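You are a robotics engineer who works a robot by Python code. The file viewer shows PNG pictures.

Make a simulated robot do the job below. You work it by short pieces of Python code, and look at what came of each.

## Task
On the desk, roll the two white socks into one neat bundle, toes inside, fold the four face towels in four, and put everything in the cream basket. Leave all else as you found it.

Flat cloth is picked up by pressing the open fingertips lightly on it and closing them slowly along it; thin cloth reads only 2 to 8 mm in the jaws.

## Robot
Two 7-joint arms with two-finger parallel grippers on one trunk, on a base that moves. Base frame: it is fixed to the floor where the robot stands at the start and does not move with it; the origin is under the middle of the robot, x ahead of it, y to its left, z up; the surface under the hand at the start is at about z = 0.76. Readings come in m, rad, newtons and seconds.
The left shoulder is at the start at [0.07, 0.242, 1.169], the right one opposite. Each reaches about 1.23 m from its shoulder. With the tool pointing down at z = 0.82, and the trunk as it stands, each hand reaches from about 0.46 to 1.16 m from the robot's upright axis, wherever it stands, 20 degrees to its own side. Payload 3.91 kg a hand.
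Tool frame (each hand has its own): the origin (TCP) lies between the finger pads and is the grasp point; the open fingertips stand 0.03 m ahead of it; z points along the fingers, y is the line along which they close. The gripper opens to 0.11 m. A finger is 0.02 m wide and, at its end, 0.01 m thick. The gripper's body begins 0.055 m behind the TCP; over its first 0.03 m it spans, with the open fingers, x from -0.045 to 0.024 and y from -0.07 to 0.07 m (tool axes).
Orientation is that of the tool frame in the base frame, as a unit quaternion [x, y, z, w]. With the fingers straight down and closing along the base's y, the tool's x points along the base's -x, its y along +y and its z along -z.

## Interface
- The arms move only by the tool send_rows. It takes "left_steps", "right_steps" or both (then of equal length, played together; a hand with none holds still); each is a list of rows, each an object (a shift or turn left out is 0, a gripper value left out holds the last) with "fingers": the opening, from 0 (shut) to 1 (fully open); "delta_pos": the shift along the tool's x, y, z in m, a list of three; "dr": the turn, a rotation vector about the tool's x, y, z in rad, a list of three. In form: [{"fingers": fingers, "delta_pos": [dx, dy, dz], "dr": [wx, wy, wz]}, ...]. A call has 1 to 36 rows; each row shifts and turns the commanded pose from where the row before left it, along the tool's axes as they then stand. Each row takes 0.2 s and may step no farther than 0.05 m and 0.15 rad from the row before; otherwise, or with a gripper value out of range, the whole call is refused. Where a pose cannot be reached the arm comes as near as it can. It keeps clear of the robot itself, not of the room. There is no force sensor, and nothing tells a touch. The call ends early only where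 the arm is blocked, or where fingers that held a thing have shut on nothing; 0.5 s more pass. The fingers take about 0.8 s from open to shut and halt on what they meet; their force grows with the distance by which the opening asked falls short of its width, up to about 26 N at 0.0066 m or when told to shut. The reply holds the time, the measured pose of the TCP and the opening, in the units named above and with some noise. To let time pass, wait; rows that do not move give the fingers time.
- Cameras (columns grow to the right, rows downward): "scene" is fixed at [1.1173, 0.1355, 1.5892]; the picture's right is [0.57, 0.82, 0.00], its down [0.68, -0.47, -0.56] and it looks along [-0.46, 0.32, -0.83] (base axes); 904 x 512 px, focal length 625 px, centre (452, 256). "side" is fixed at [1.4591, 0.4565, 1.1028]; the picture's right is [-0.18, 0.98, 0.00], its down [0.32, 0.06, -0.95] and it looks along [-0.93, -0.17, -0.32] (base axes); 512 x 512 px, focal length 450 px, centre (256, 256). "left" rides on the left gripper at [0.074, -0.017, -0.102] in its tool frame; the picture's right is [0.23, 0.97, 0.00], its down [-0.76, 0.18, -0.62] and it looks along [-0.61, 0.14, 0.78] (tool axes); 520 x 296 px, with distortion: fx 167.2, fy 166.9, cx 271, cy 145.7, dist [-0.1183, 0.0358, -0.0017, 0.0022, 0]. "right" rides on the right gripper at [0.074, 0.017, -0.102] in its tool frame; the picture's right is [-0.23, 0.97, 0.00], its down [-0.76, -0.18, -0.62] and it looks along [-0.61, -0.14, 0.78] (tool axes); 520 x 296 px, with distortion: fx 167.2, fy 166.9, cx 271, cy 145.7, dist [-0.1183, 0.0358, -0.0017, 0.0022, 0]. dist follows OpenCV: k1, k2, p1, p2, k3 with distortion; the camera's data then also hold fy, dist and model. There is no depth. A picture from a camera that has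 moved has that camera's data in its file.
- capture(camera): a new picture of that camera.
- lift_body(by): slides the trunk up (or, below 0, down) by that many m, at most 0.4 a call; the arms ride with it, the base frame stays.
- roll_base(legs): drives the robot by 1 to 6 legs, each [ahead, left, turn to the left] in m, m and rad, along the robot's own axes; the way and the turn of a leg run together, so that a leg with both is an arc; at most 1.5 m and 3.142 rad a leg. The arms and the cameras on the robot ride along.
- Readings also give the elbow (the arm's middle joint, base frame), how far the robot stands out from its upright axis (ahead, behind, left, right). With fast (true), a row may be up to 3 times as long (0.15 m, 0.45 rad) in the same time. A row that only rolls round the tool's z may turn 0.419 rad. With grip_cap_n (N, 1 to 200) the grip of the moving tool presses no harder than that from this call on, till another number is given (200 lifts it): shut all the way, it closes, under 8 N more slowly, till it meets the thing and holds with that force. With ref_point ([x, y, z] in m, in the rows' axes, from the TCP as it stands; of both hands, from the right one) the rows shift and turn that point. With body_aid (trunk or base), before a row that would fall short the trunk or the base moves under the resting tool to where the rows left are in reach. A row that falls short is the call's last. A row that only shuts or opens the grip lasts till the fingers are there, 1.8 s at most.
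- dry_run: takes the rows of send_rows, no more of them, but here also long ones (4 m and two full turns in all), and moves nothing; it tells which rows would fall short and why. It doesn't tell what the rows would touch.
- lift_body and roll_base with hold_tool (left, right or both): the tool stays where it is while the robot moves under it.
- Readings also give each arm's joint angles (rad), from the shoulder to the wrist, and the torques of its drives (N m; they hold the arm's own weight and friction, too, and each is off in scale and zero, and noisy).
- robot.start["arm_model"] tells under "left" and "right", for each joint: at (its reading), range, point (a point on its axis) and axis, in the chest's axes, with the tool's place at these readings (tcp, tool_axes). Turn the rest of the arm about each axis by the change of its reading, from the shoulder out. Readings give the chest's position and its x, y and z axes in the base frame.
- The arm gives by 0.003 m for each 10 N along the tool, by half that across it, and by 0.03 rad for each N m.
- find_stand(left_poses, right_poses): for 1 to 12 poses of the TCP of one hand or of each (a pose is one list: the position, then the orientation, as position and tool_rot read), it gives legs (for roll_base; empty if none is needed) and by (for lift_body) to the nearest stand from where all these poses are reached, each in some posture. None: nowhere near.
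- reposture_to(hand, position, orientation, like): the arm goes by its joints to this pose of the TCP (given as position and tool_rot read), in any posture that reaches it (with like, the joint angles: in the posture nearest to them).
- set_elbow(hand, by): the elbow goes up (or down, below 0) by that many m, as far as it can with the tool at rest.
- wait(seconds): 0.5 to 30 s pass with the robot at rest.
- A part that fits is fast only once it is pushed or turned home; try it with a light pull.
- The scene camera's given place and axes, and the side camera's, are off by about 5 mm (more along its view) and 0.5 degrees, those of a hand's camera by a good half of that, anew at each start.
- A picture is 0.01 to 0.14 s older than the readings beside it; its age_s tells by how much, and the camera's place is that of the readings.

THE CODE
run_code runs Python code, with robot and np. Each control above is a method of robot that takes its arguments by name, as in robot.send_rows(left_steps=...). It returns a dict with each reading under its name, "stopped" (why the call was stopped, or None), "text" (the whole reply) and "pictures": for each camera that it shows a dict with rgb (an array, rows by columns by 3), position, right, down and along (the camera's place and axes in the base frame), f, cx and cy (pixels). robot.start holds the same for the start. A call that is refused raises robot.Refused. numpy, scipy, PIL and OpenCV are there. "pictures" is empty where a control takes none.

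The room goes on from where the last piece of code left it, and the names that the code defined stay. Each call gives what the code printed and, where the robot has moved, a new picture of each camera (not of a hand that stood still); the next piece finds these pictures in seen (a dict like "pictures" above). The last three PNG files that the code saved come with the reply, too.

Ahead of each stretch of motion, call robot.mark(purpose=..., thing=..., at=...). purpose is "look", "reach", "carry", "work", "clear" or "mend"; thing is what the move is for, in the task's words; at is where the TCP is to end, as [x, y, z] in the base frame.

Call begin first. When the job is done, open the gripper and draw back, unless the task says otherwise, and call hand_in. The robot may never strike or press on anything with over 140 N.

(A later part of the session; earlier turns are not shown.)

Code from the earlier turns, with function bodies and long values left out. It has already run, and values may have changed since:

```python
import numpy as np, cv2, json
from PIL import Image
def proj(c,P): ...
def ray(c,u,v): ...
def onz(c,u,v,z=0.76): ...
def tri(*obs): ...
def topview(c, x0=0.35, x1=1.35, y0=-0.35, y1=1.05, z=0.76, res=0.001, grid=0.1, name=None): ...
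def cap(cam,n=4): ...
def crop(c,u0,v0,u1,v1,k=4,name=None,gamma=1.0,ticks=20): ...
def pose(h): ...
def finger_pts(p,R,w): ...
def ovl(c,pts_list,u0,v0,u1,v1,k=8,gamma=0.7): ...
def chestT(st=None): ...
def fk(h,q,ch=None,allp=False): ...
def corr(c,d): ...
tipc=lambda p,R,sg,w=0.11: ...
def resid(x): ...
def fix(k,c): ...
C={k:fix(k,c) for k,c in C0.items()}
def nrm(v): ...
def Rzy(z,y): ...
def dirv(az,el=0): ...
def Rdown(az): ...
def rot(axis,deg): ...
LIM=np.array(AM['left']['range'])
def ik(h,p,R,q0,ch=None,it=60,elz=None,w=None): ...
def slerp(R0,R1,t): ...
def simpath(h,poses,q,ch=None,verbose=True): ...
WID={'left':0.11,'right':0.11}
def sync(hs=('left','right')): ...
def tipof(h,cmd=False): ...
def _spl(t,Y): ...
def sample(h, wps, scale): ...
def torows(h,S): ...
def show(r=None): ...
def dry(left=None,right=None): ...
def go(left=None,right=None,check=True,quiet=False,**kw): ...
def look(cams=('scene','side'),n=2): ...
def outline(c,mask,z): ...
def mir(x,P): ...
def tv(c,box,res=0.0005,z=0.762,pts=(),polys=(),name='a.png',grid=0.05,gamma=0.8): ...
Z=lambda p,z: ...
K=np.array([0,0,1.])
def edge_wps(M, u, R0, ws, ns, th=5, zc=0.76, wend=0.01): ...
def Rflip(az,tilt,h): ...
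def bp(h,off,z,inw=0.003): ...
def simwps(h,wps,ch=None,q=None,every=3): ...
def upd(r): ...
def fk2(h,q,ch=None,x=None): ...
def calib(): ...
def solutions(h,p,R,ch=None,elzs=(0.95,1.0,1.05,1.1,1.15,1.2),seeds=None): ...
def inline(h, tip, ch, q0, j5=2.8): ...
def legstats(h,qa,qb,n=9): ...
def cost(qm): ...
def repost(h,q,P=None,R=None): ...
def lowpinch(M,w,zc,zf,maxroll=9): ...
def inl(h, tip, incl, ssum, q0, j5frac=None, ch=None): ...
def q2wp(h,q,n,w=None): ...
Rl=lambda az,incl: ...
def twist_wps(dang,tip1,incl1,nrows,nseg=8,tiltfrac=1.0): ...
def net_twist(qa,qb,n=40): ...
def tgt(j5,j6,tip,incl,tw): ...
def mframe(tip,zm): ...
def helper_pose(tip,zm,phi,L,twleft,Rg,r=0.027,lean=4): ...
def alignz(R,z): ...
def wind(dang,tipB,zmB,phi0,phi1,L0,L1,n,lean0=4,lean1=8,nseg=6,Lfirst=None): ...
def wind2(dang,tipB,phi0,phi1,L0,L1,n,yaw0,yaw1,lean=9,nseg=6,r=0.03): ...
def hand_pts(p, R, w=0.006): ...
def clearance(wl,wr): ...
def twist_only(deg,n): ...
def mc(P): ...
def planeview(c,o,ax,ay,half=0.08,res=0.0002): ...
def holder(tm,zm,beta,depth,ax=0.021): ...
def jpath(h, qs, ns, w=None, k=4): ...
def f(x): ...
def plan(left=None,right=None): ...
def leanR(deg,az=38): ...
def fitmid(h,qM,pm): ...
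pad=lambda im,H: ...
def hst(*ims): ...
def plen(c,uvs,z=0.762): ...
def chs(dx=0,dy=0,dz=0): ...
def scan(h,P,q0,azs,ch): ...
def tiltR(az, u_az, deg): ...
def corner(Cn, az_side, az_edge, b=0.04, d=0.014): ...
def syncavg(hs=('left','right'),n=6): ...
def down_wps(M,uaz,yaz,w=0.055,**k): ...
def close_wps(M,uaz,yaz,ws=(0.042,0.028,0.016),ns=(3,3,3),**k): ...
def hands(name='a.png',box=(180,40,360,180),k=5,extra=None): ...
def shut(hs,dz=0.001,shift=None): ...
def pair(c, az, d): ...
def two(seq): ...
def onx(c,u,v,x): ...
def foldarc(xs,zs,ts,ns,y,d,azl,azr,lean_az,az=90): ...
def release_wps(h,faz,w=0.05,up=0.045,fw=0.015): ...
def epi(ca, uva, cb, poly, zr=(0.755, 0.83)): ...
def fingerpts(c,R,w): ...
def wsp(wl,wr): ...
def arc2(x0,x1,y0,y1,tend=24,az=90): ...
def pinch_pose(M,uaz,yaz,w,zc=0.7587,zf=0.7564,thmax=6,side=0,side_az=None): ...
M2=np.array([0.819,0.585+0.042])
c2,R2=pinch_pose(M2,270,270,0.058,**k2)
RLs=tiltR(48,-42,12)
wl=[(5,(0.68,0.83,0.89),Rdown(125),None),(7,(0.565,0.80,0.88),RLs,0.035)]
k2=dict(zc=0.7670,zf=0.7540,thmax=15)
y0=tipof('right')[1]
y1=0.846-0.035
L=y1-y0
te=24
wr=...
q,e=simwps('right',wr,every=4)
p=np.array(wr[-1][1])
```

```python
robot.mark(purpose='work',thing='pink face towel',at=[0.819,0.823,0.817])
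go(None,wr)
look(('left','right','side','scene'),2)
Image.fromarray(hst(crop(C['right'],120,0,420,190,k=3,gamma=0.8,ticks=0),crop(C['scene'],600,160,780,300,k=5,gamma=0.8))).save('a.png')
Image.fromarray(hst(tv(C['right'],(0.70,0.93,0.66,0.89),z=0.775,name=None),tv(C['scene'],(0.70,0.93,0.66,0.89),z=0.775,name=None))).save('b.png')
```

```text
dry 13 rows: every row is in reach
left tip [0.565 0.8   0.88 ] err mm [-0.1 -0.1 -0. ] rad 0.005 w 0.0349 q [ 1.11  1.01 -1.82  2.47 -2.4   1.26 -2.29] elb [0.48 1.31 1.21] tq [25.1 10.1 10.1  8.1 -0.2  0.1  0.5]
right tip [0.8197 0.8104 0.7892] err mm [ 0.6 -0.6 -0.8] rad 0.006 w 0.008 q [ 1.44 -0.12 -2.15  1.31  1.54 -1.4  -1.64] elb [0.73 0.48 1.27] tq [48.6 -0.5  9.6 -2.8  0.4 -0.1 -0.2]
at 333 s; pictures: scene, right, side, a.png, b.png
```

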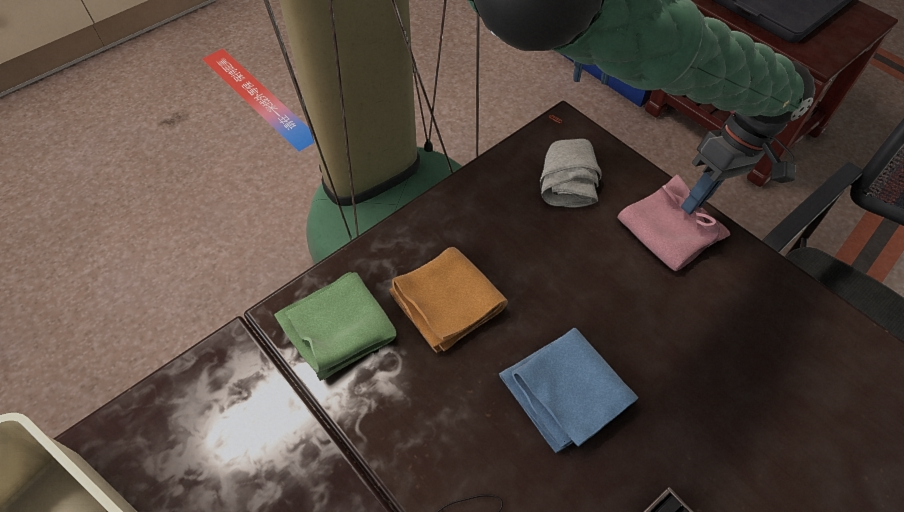

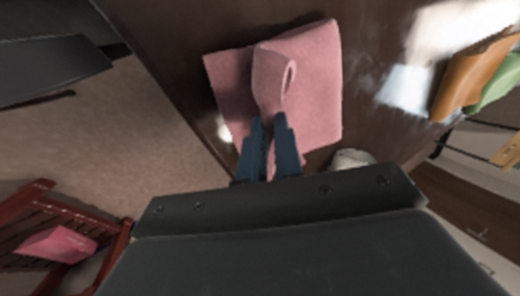

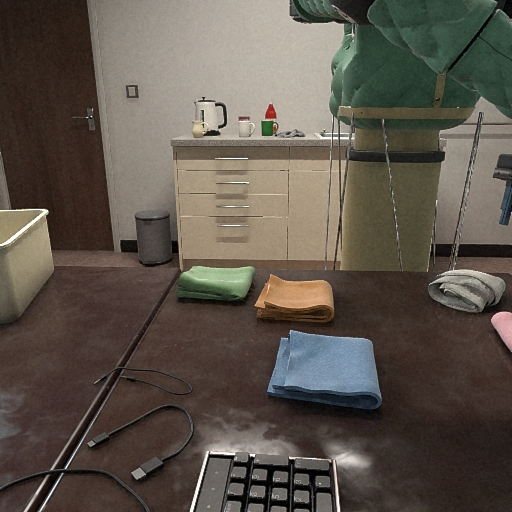

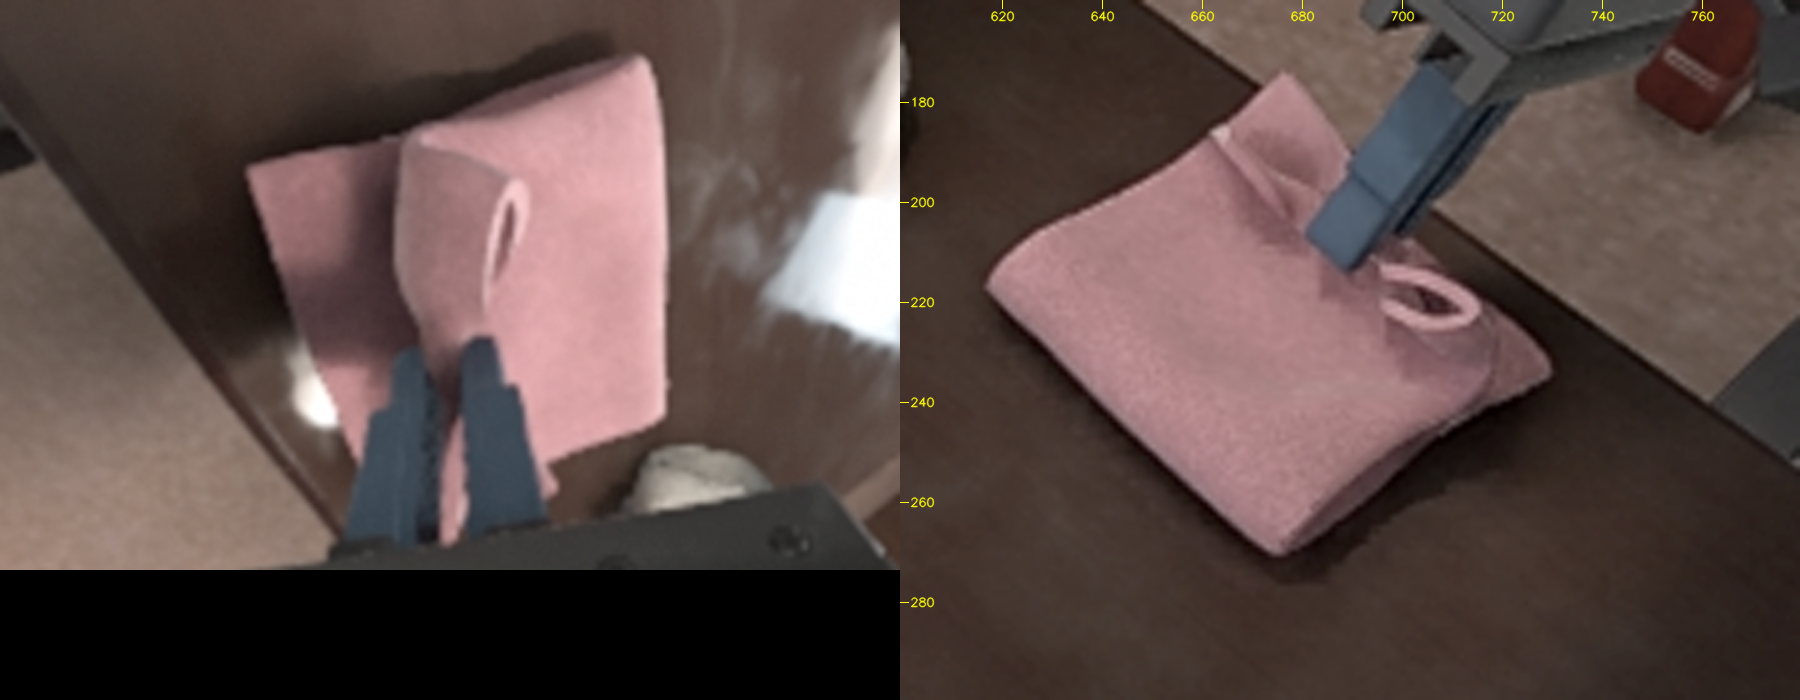

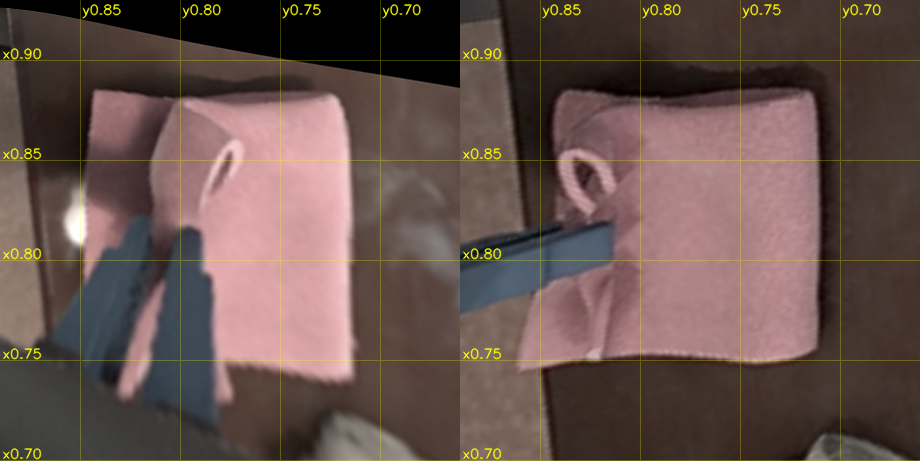

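```python
robot.mark(purpose='clear',thing='pink face towel',at=[0.819,0.845,0.87])
WID['right']=0.012
p=tipof('right',True)
go(None,[(3,p+[0,0.022,0.007],tiltR(270,270,18),0.05),(3,p+[0.0,0.032,0.05],tiltR(270,270,4),0.055)])
look(('left','right','side','scene'),3)
Image.fromarray(hst(crop(C['right'],120,0,420,190,k=3,gamma=0.8,ticks=0),crop(C['scene'],600,160,780,300,k=5,gamma=0.8))).save('a.png')
Image.fromarray(hst(tv(C['right'],(0.70,0.93,0.66,0.89),z=0.778,name=None),tv(C['scene'],(0.70,0.93,0.66,0.89),z=0.778,name=None))).save('b.png')
tv(C['scene'],(0.55,1.05,0.12,0.9),res=0.0006,z=0.775,name='c.png');0
```

```text
dry 6 rows: every row is in reach
left tip [0.565  0.8    0.8804] err mm [-0.1 -0.1  0.4] rad 0.005 w 0.0349 q [ 1.11  1.01 -1.82  2.47 -2.4   1.25 -2.29] elb [0.48 1.31 1.21] tq [24.8 10.5 11.6  8.4 -0.1 -0.2  0.5]
right tip [0.8197 0.8425 0.8393] err mm [ 0.8 -0.4 -0.7] rad 0.008 w 0.0533 q [ 1.47  0.02 -2.03  1.48  1.5  -1.18 -1.63] elb [0.74 0.41 1.29] tq [49.6  1.9 11.4 -2.2  0.4  0.1 -0. ]
at 335 s; pictures: scene, right, side, a.png, b.png, c.png
```

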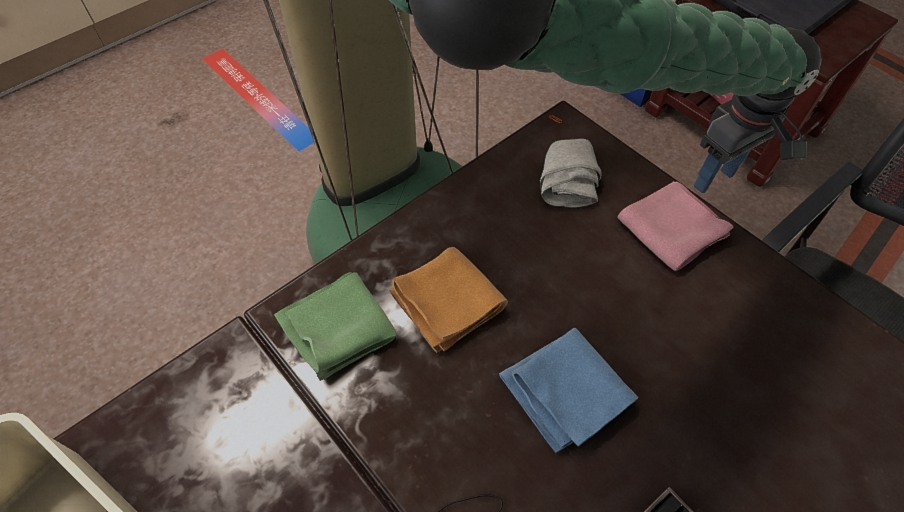

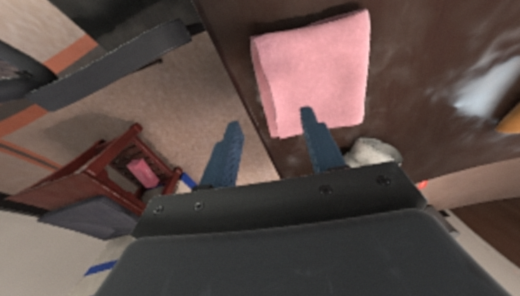

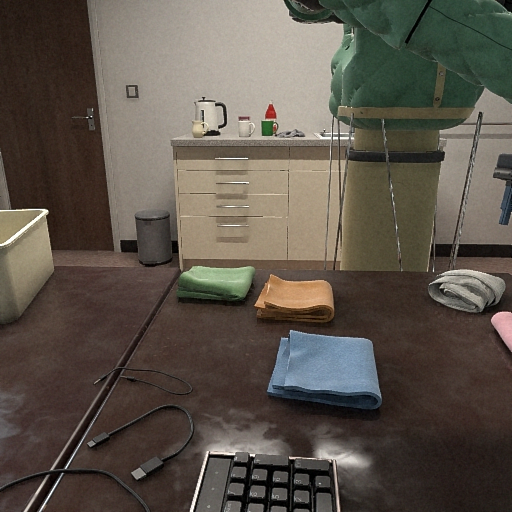

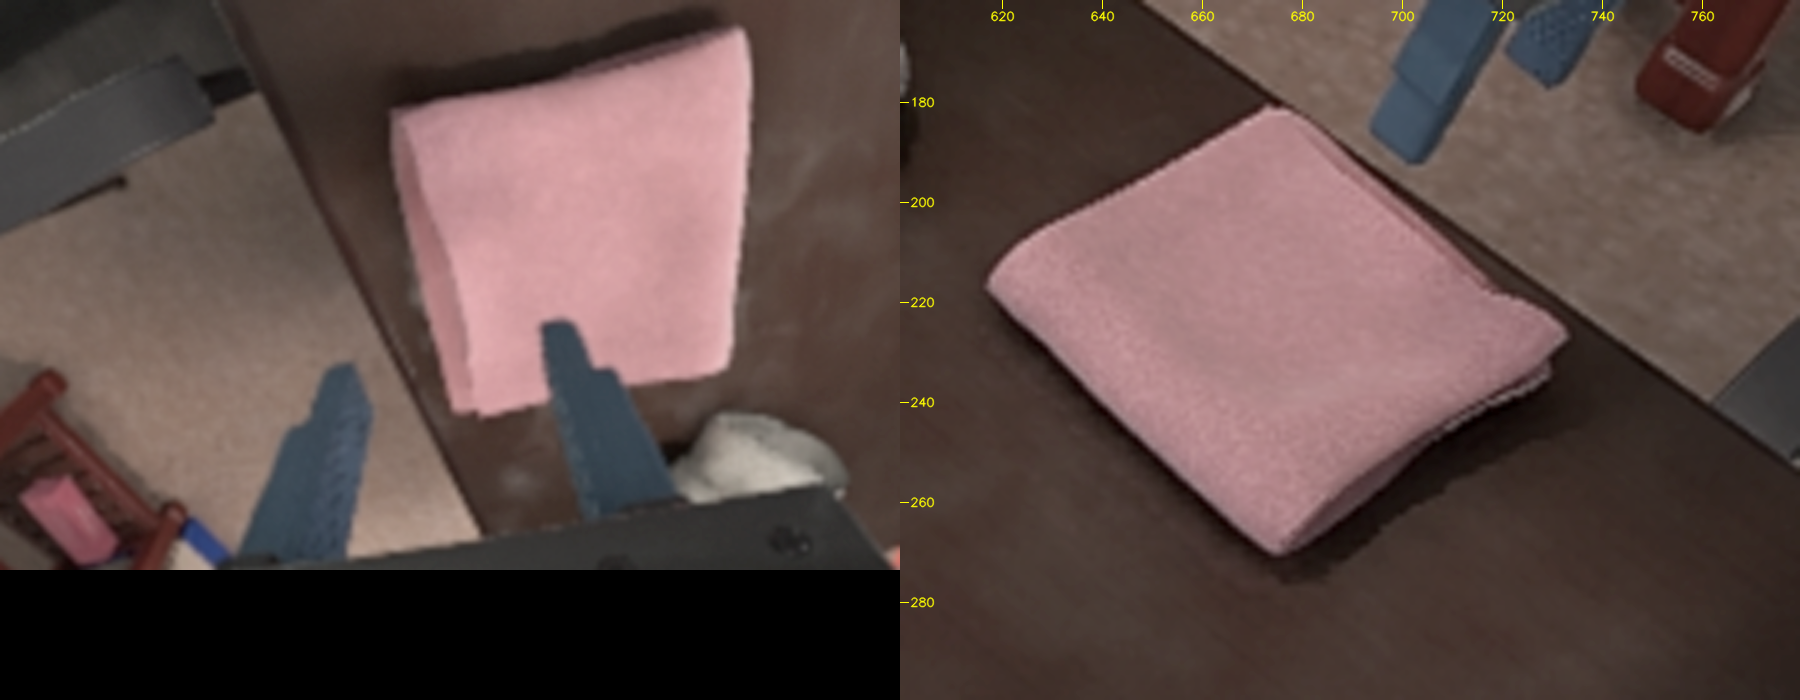

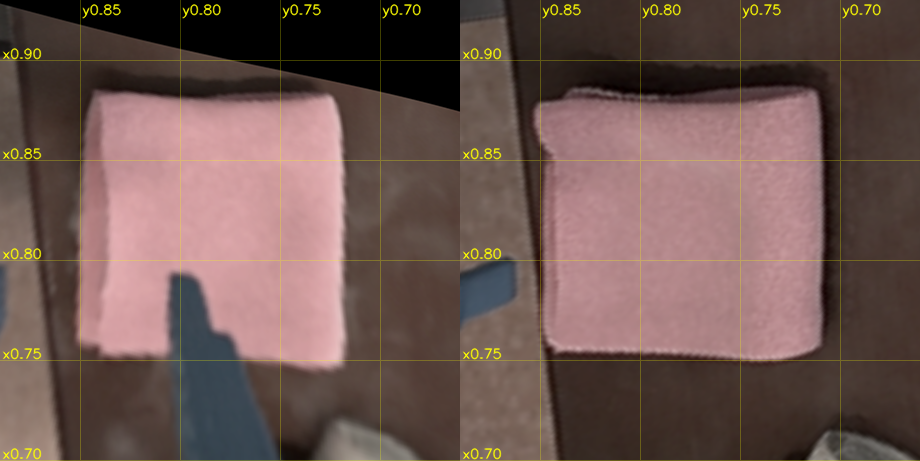

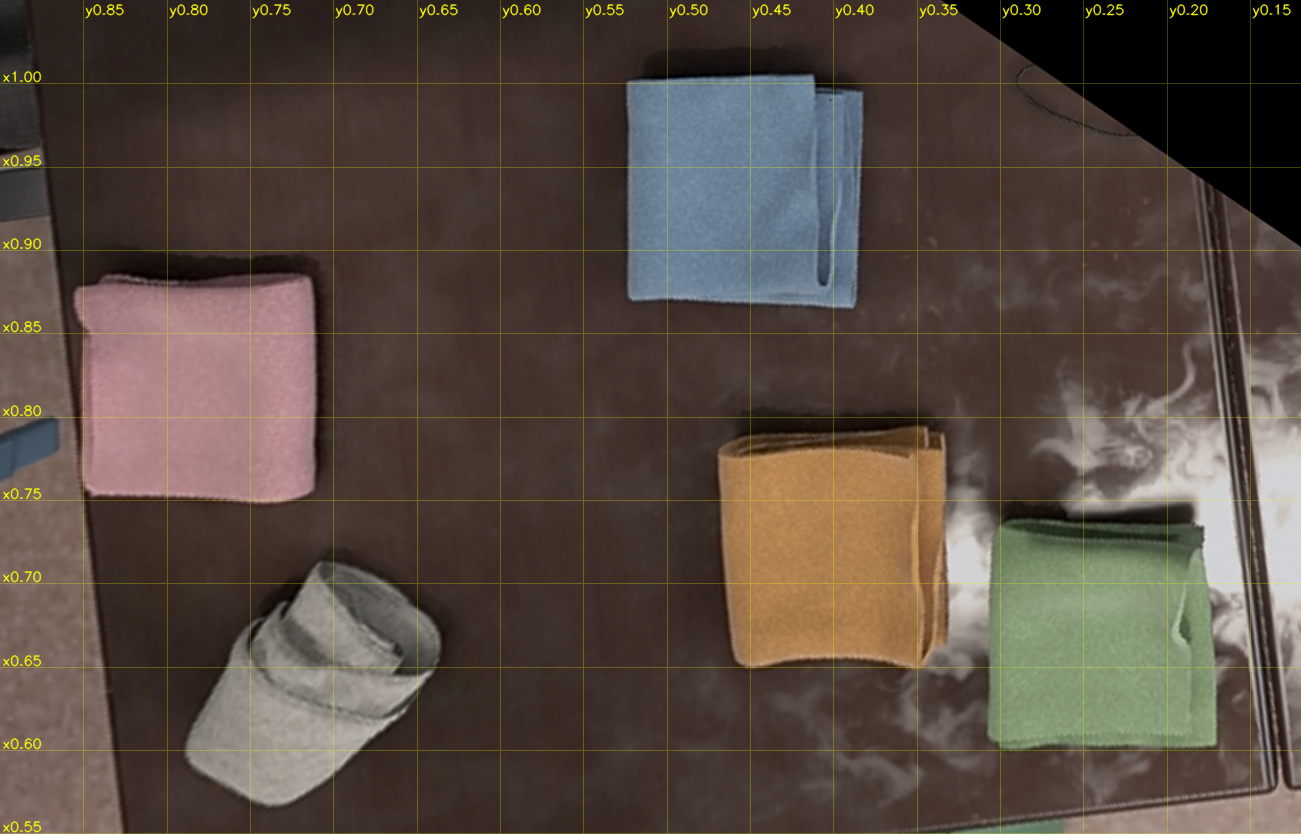

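```python
look(('scene','side','left','right'),3)
Image.fromarray(cv2.resize(C['scene']['rgb'],None,fx=2,fy=2,interpolation=cv2.INTER_CUBIC)).save('a.png')
Image.fromarray(cv2.resize(C['side']['rgb'],None,fx=2,fy=2,interpolation=cv2.INTER_CUBIC)).save('b.png')
Image.fromarray(cv2.resize(np.vstack([C['left']['rgb'],C['right']['rgb']]),None,fx=2,fy=2,interpolation=cv2.INTER_CUBIC)).save('c.png')
show()
print(LIM)
```

```text
left tip [0.565  0.8    0.8804] err mm [-0.1 -0.1  0.4] rad 0.005 w 0.0349 q [ 1.11  1.01 -1.82  2.47 -2.4   1.25 -2.29] elb [0.48 1.31 1.21] tq [24.8 10.5 11.6  8.4 -0.1 -0.2  0.5]
right tip [0.8197 0.8425 0.8393] err mm [ 0.8 -0.4 -0.7] rad 0.008 w 0.0533 q [ 1.47  0.02 -2.03  1.48  1.5  -1.18 -1.63] elb [0.74 0.41 1.29] tq [49.6  1.9 11.4 -2.2  0.4  0.1 -0. ]
[[-1.15192  2.96706]
 [-0.40143  2.56563]
 [-2.56563  2.56563]
 [ 0.03491  2.51327]
 [-2.86234  2.86234]
 [-2.00713  2.00713]
 [-3.00197  3.00197]]
at 335 s; pictures: a.png, b.png, c.png
```

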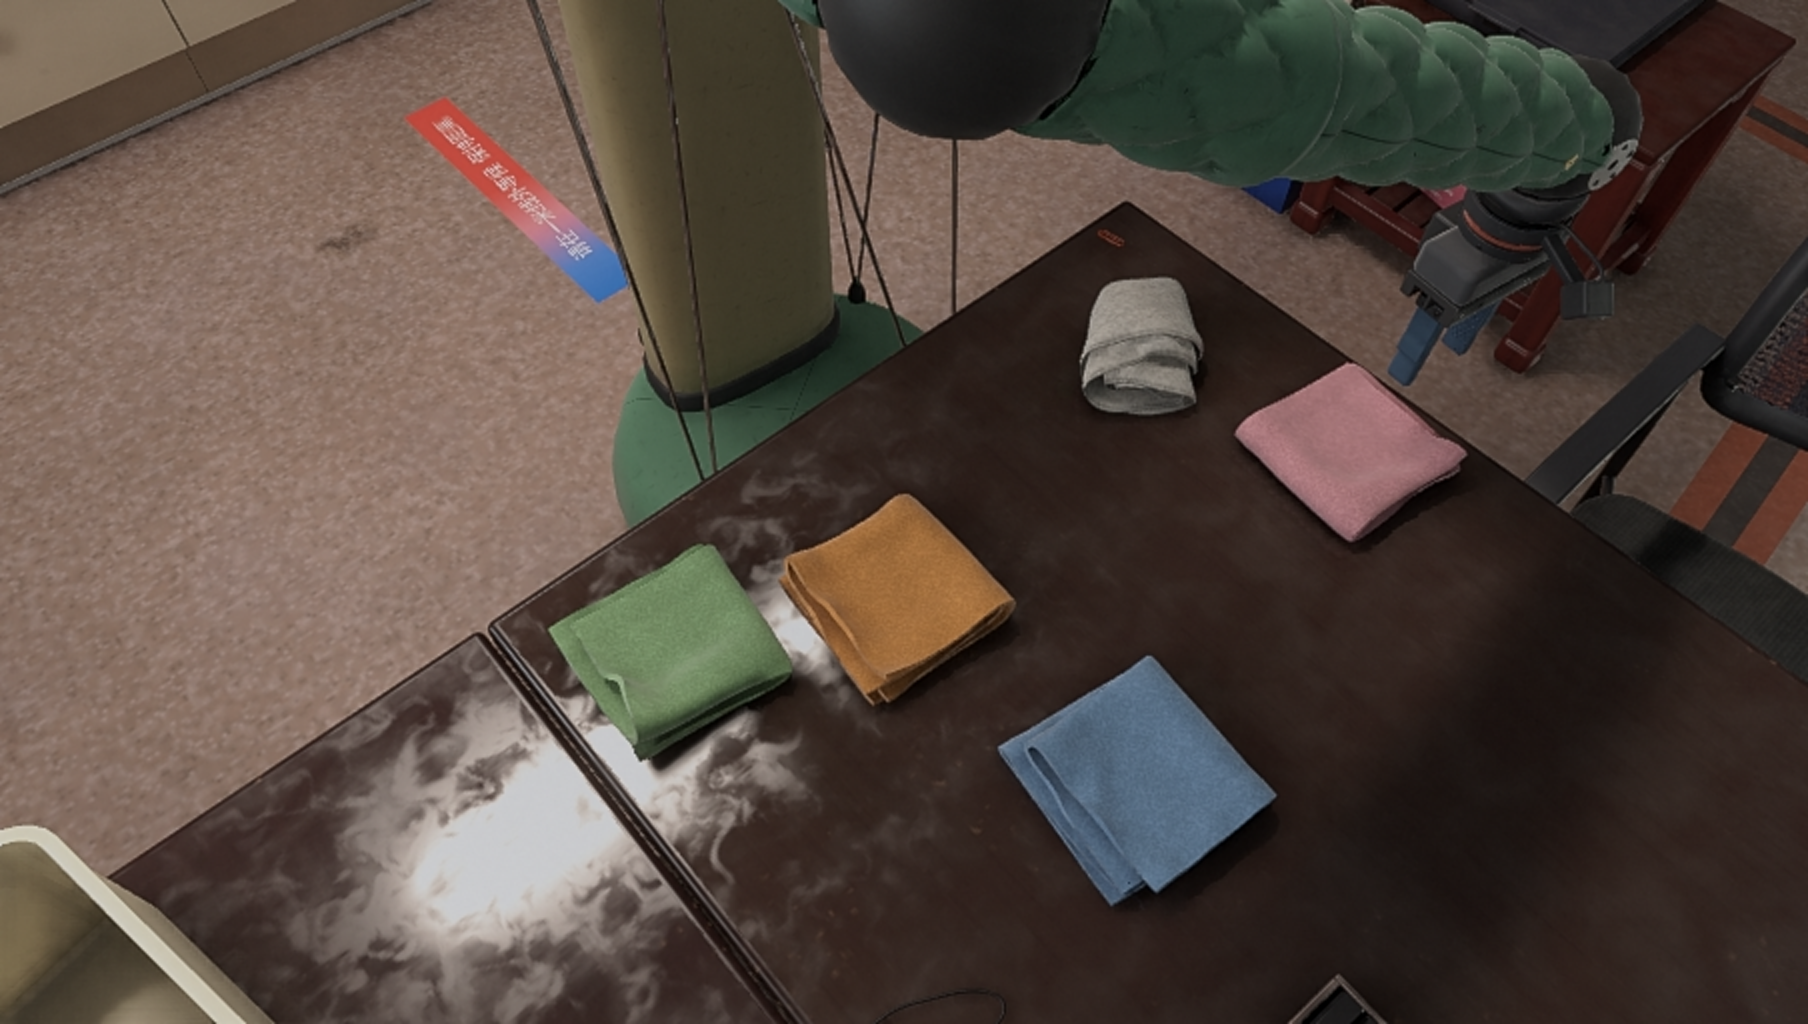

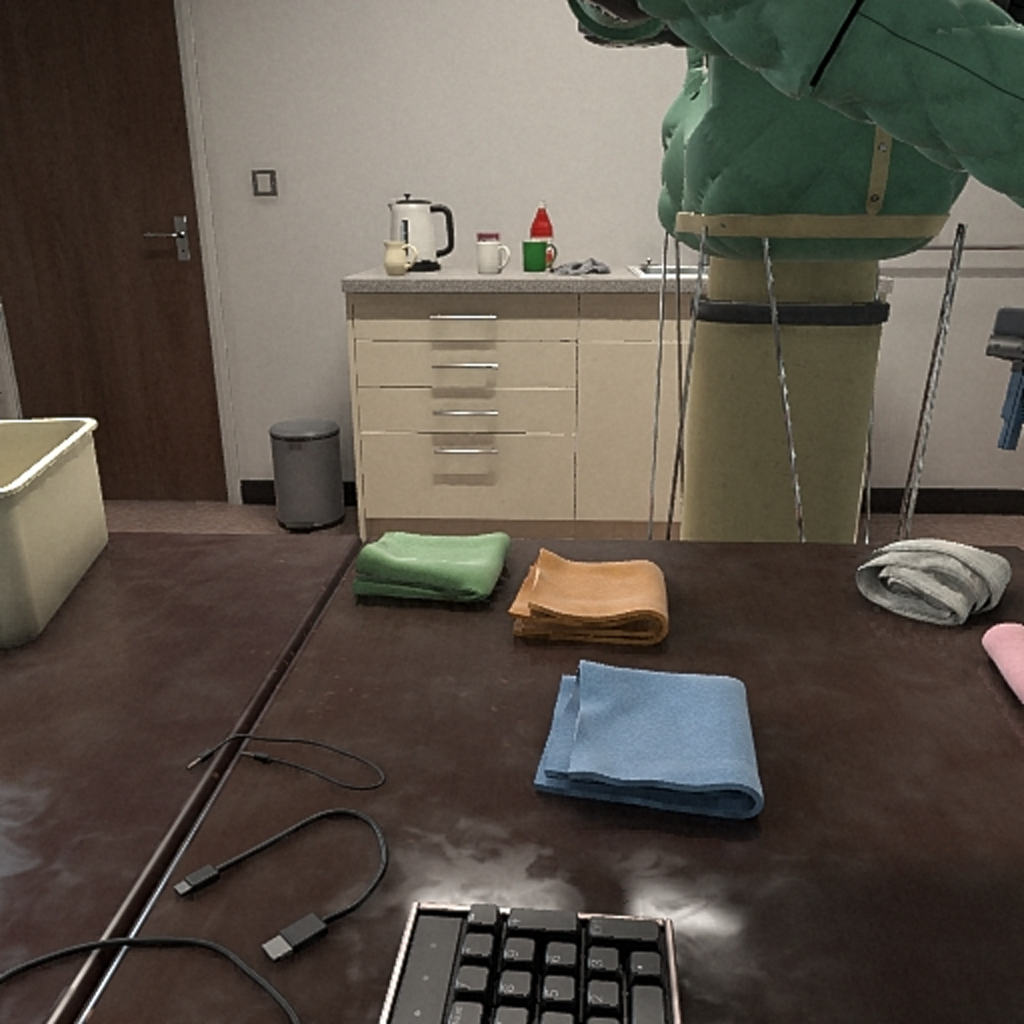

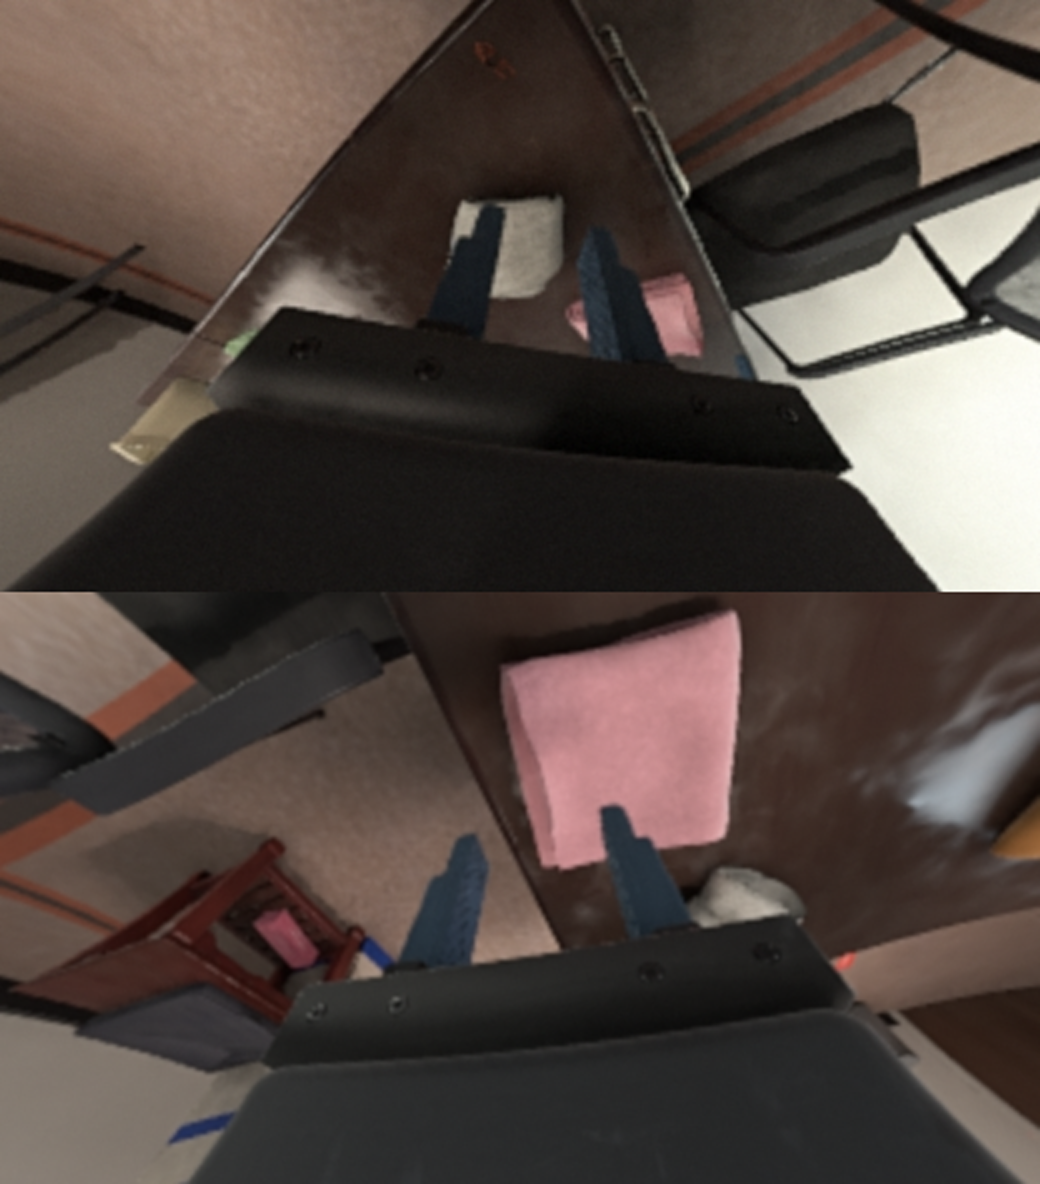

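```python
a=tv(C['scene'],(0.72,0.92,0.67,0.88),res=0.0004,z=0.775,grid=0.02,name=None)
b=tv(C['right'],(0.72,0.92,0.67,0.88),res=0.0004,z=0.775,grid=0.02,name=None)
Image.fromarray(hst(a,b)).save('a.png')
crop(C['side'],160,250,400,420,k=5,name='b.png',gamma=0.7,ticks=10)
def qpose(M,uaz,yaz,w,zc,zf=0.7555,thmax=46):
    # cloth finger's inner edge at (M,zc); free finger's outer edge at height zf
    u_=dirv(uaz);th=min(np.arcsin(min(1,(zc-zf)/(w+0.01))),np.radians(thmax))
    R=rot(np.cross(K,u_),np.degrees(th))@Rdown(yaz)
    c=np.r_[M,zc]+w/2*(u_*np.cos(th)-K*np.sin(th));return c,R
for w in (0.065,0.055,0.045,0.035,0.028,0.022):
    c,R=qpose([0.818,0.755],270,270,w,0.779);print(w,np.round(c,4),np.round(np.degrees(np.arccos(-R[2,2])),1),np.round(fingerpts(c,R,w),4)[[0,2,4,6]].tolist())
```

```text
0.065 [0.818  0.7241 0.7688] 18.3 [[0.808, 0.755, 0.779], [0.808, 0.7645, 0.7821], [0.808, 0.6933, 0.7586], [0.808, 0.6838, 0.7555]]
0.055 [0.818  0.7294 0.7691] 21.2 [[0.808, 0.755, 0.779], [0.808, 0.7643, 0.7826], [0.808, 0.7037, 0.7591], [0.808, 0.6944, 0.7555]]
0.045 [0.818  0.7347 0.7694] 25.3 [[0.808, 0.755, 0.779], [0.808, 0.764, 0.7833], [0.808, 0.7143, 0.7598], [0.808, 0.7053, 0.7555]]
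0.035 [0.818  0.7401 0.7699] 31.5 [[0.808, 0.755, 0.779], [0.808, 0.7635, 0.7842], [0.808, 0.7252, 0.7607], [0.808, 0.7166, 0.7555]]
0.028 [0.818  0.744  0.7703] 38.2 [[0.808, 0.755, 0.779], [0.808, 0.7629, 0.7852], [0.808, 0.733, 0.7617], [0.808, 0.7251, 0.7555]]
0.022 [0.818  0.7474 0.7711] 46.0 [[0.808, 0.755, 0.779], [0.808, 0.7619, 0.7862], [0.808, 0.7397, 0.7632], [0.808, 0.7328, 0.756]]
at 335 s; pictures: a.png, b.png
```

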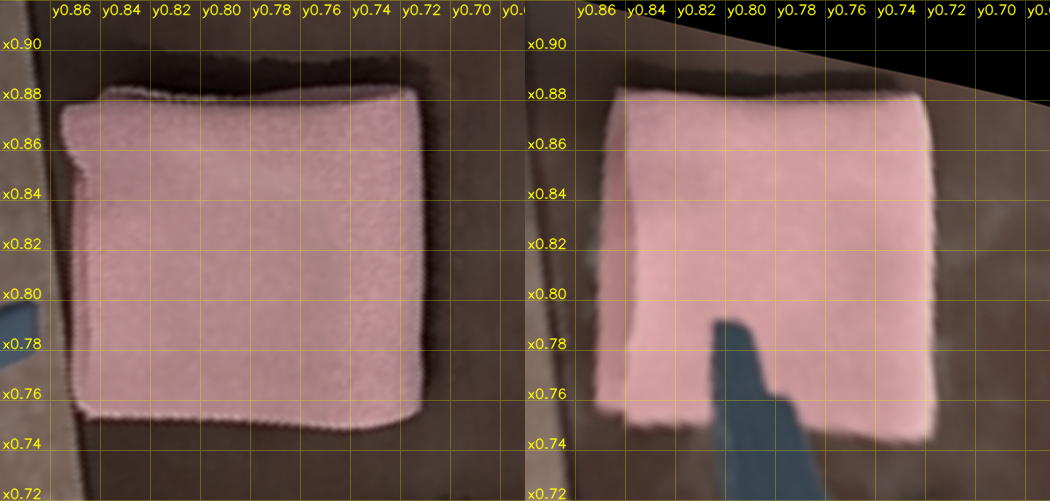

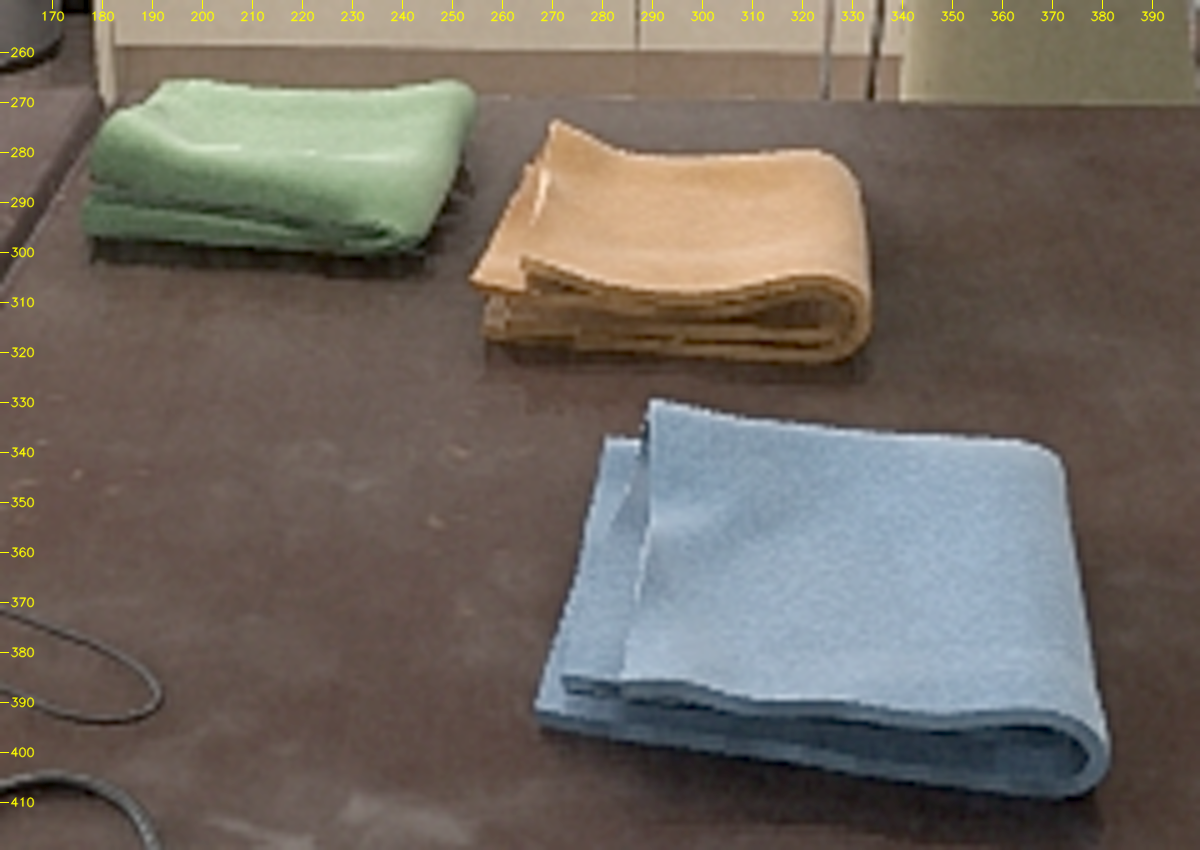

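```python
look(('side',),6)
for (u_,v_) in [(295,307.7),(295,319.7),(310,307),(310,320.8),(323,304.2),(323,321.5)]:
    print((u_,v_),np.round(onx(C['side'],u_,v_,0.788),4))
for (u_,v_) in [(320,390.3),(320,401.5),(345,392.5),(345,406),(365,391.5),(365,409)]:
    print((u_,v_),np.round(onx(C['side'],u_,v_,1.003),4))
a=crop(C['side'],250,295,340,330,k=12,gamma=0.6,ticks=5);b=crop(C['side'],290,378,380,415,k=12,gamma=0.6,ticks=5)
Image.fromarray(np.vstack([a,b])).save('a.png')
sync()
M=[0.817,0.755]
c0,R0=qpose(M,270,270,0.058,0.777)
wp=[(5,c0+[0,0,0.045],R0,0.058),(4,c0+[0,0,0.008],R0,0.058),(2,c0,R0,0.058)]+[(3,*qpose(M,270,270,w,0.777),w) for w in(0.045,0.034,0.025)]
simwps('right',wp)
```

```text
(295, 307.7) [0.788  0.404  0.7837]
(295, 319.7) [0.788  0.4045 0.7618]
(310, 307) [0.788  0.4284 0.7868]
(310, 320.8) [0.788  0.4293 0.7619]
(323, 304.2) [0.788  0.4492 0.7934]
(323, 321.5) [0.788  0.4506 0.7624]
(320, 390.3) [1.003  0.4533 0.7802]
(320, 401.5) [1.003  0.4539 0.7645]
(345, 392.5) [1.003  0.4824 0.7806]
(345, 406) [1.003  0.4835 0.7619]
(365, 391.5) [1.003  0.505  0.7847]
(365, 409) [1.003  0.5068 0.7606]
right 2 [0.82 0.76 0.86] [ 1.43  0.28 -2.01  1.67  1.39 -0.91 -1.68] err 0.000 elb [0.74 0.28 1.27]
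right 5 [0.82 0.72 0.83] [ 1.39  0.38 -2.    1.7   1.36 -0.78 -1.74] err 0.000 elb [0.72 0.23 1.25]
right 8 [0.82 0.72 0.8 ] [ 1.35  0.37 -2.01  1.66  1.35 -0.76 -1.75] err 0.000 elb [0.72 0.23 1.23]
right 11 [0.82 0.72 0.8 ] [ 1.34  0.37 -2.01  1.65  1.34 -0.74 -1.76] err 0.000 elb [0.72 0.23 1.22]
right 14 [0.82 0.72 0.8 ] [ 1.31  0.39 -1.99  1.65  1.36 -0.66 -1.81] err 0.000 elb [0.71 0.22 1.21]
right 17 [0.82 0.73 0.79] [ 1.27  0.43 -1.95  1.65  1.41 -0.56 -1.91] err 0.000 elb [0.7  0.2  1.19]
right 19 [0.82 0.73 0.79] [ 1.23  0.46 -1.92  1.64  1.48 -0.48 -2.02] err 0.000 elb [0.69 0.19 1.18]
at 335 s; pictures: a.png
```

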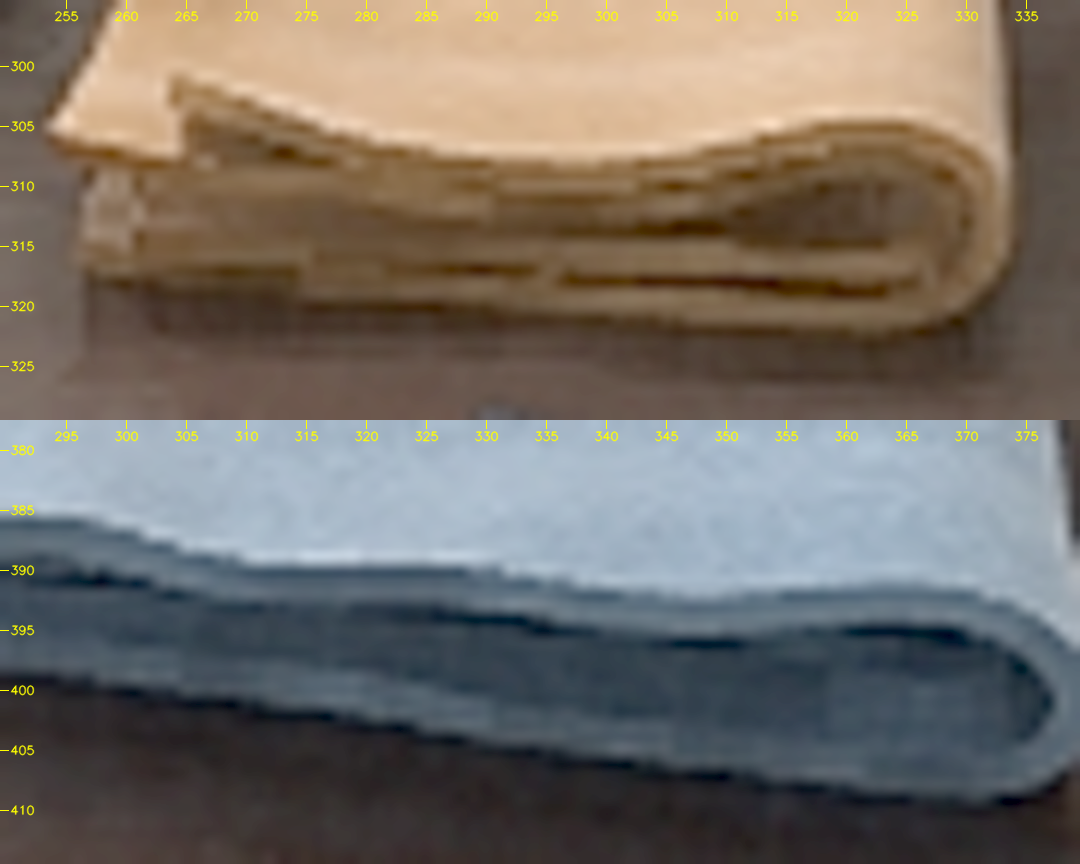

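```python
robot.mark(purpose='reach',thing='pink face towel',at=list(map(float,c0-0.03*R0[:,2])))
go(right=[(4,c0+[0,0.004,0.05],R0,0.058),(3,c0+[0,0,0.012],R0,0.058),(3,c0,R0,0.058)])
look(('scene','right'),3)
Image.fromarray(hst(crop(C['scene'],580,120,780,300,k=4,gamma=0.8,ticks=0),crop(C['right'],160,0,400,180,k=4,gamma=0.8,ticks=0))).save('a.png')
```

```text
dry 10 rows: every row is in reach
left tip [0.5648 0.7999 0.8798] err mm [-0.2 -0.1 -0.6] rad 0.000 w 0.0349 q [ 1.11  1.01 -1.82  2.47 -2.4   1.25 -2.29] elb [0.48 1.31 1.21] tq [25.8 10.9 12.   8.3 -0.1 -0.   0.4]
right tip [0.8182 0.7282 0.7722] err mm [1.2 0.8 4.4] rad 0.006 w 0.0582 q [ 1.34  0.36 -2.01  1.65  1.34 -0.77 -1.76] elb [0.71 0.23 1.23] tq [40.7  6.1  5.8 -1.  -0.1 -0.  -0.1]
at 338 s; pictures: scene, right, side, a.png
```

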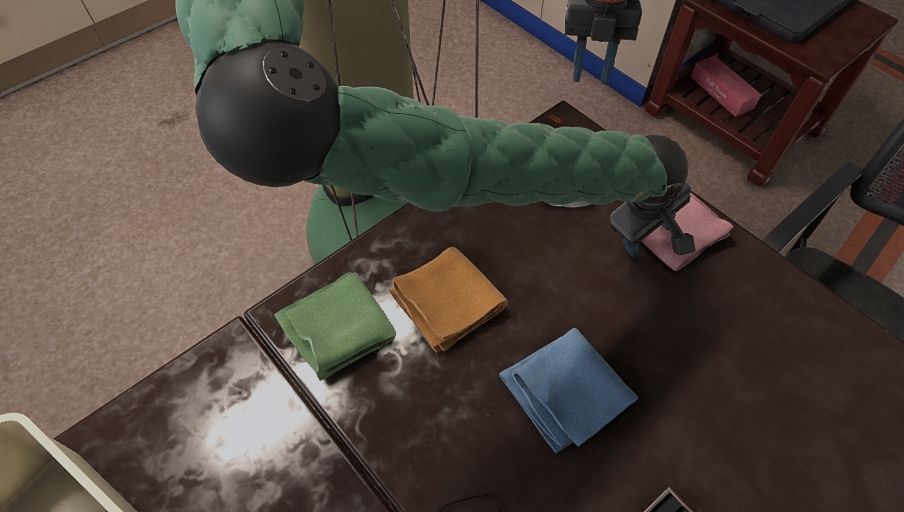

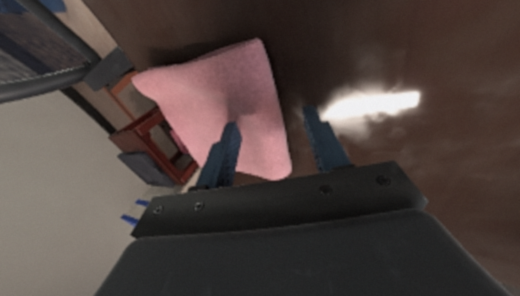

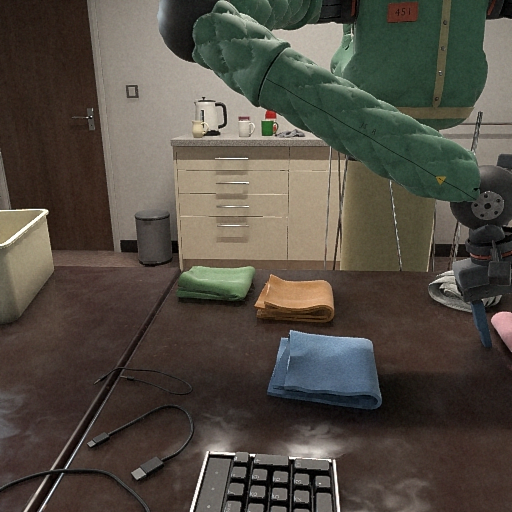

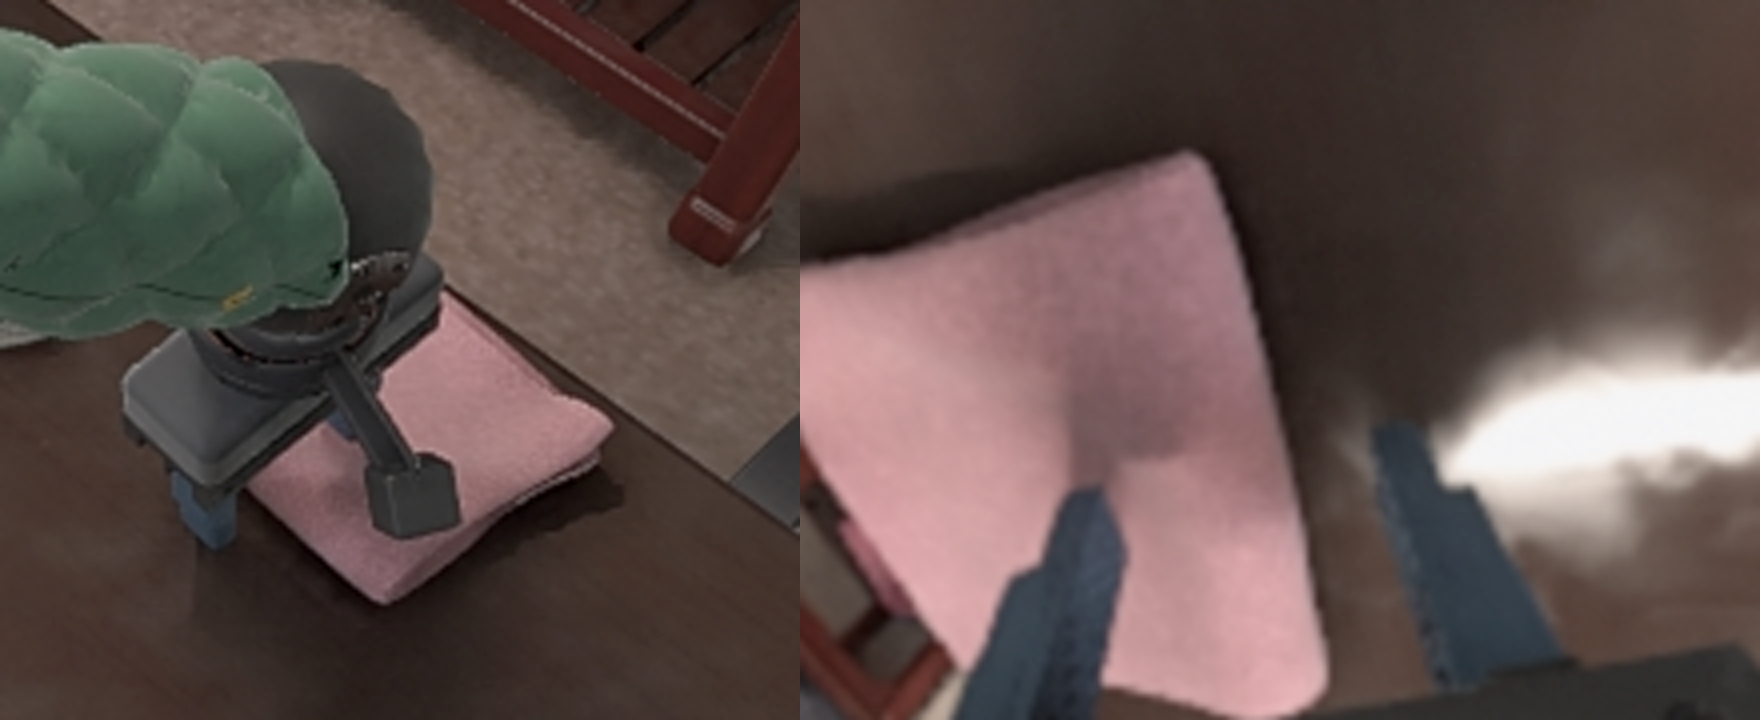

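```python
robot.mark(purpose='work',thing='pink face towel',at=[0.817,0.727,0.793])
go(right=[(3,*qpose(M,270,270,w,0.7795,0.7545),w) for w in(0.047,0.037,0.029)],grip_cap_n=12)
look(('scene','right','side'),3)
Image.fromarray(hst(crop(C['scene'],580,120,780,300,k=4,gamma=0.8,ticks=0),crop(C['right'],160,0,400,180,k=4,gamma=0.8,ticks=0))).save('a.png')
```

```text
dry 9 rows: every row is in reach
STOPPED stopped in row 9 (right hand): the arm was blocked; the commanded pose is now the measured one
left tip [0.565  0.8006 0.88  ] err mm [ 0.   0.6 -0.4] rad 0.000 w 0.0349 q [ 1.12  1.02 -1.82  2.47 -2.4   1.25 -2.3 ] elb [0.48 1.31 1.21] tq [25.1  9.7 11.1  8.5 -0.3 -0.2  0.4]
right tip [0.8183 0.7383 0.7744] err mm [ 1.5 -4.   5.4] rad 0.066 w 0.0281 q [ 1.24  0.46 -1.92  1.65  1.47 -0.52 -2.  ] elb [0.68 0.18 1.19] tq [41.   2.  10.4  4.8  0.3  0.9 -0.2]
Traceback (most recent call last):
  File "code146", line 2, in <module>
    go(right=[(3,*qpose(M,270,270,w,0.7795,0.7545),w) for w in(0.047,0.037,0.029)],grip_cap_n=12)
    ~~^^^^^^^^^^^^^^^^^^^^^^^^^^^^^^^^^^^^^^^^^^^^^^^^^^^^^^^^^^^^^^^^^^^^^^^^^^^^^^^^^^^^^^^^^^^
  File "code8", line 67, in go
    print('STOPPED',r['stopped']);show();sync(list(S));raise RuntimeError('stopped')
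                                                       ^^^^^^^^^^^^^^^^^^^^^^^^^^^^^
RuntimeError: stopped
at 340 s; pictures: scene, right, side
```

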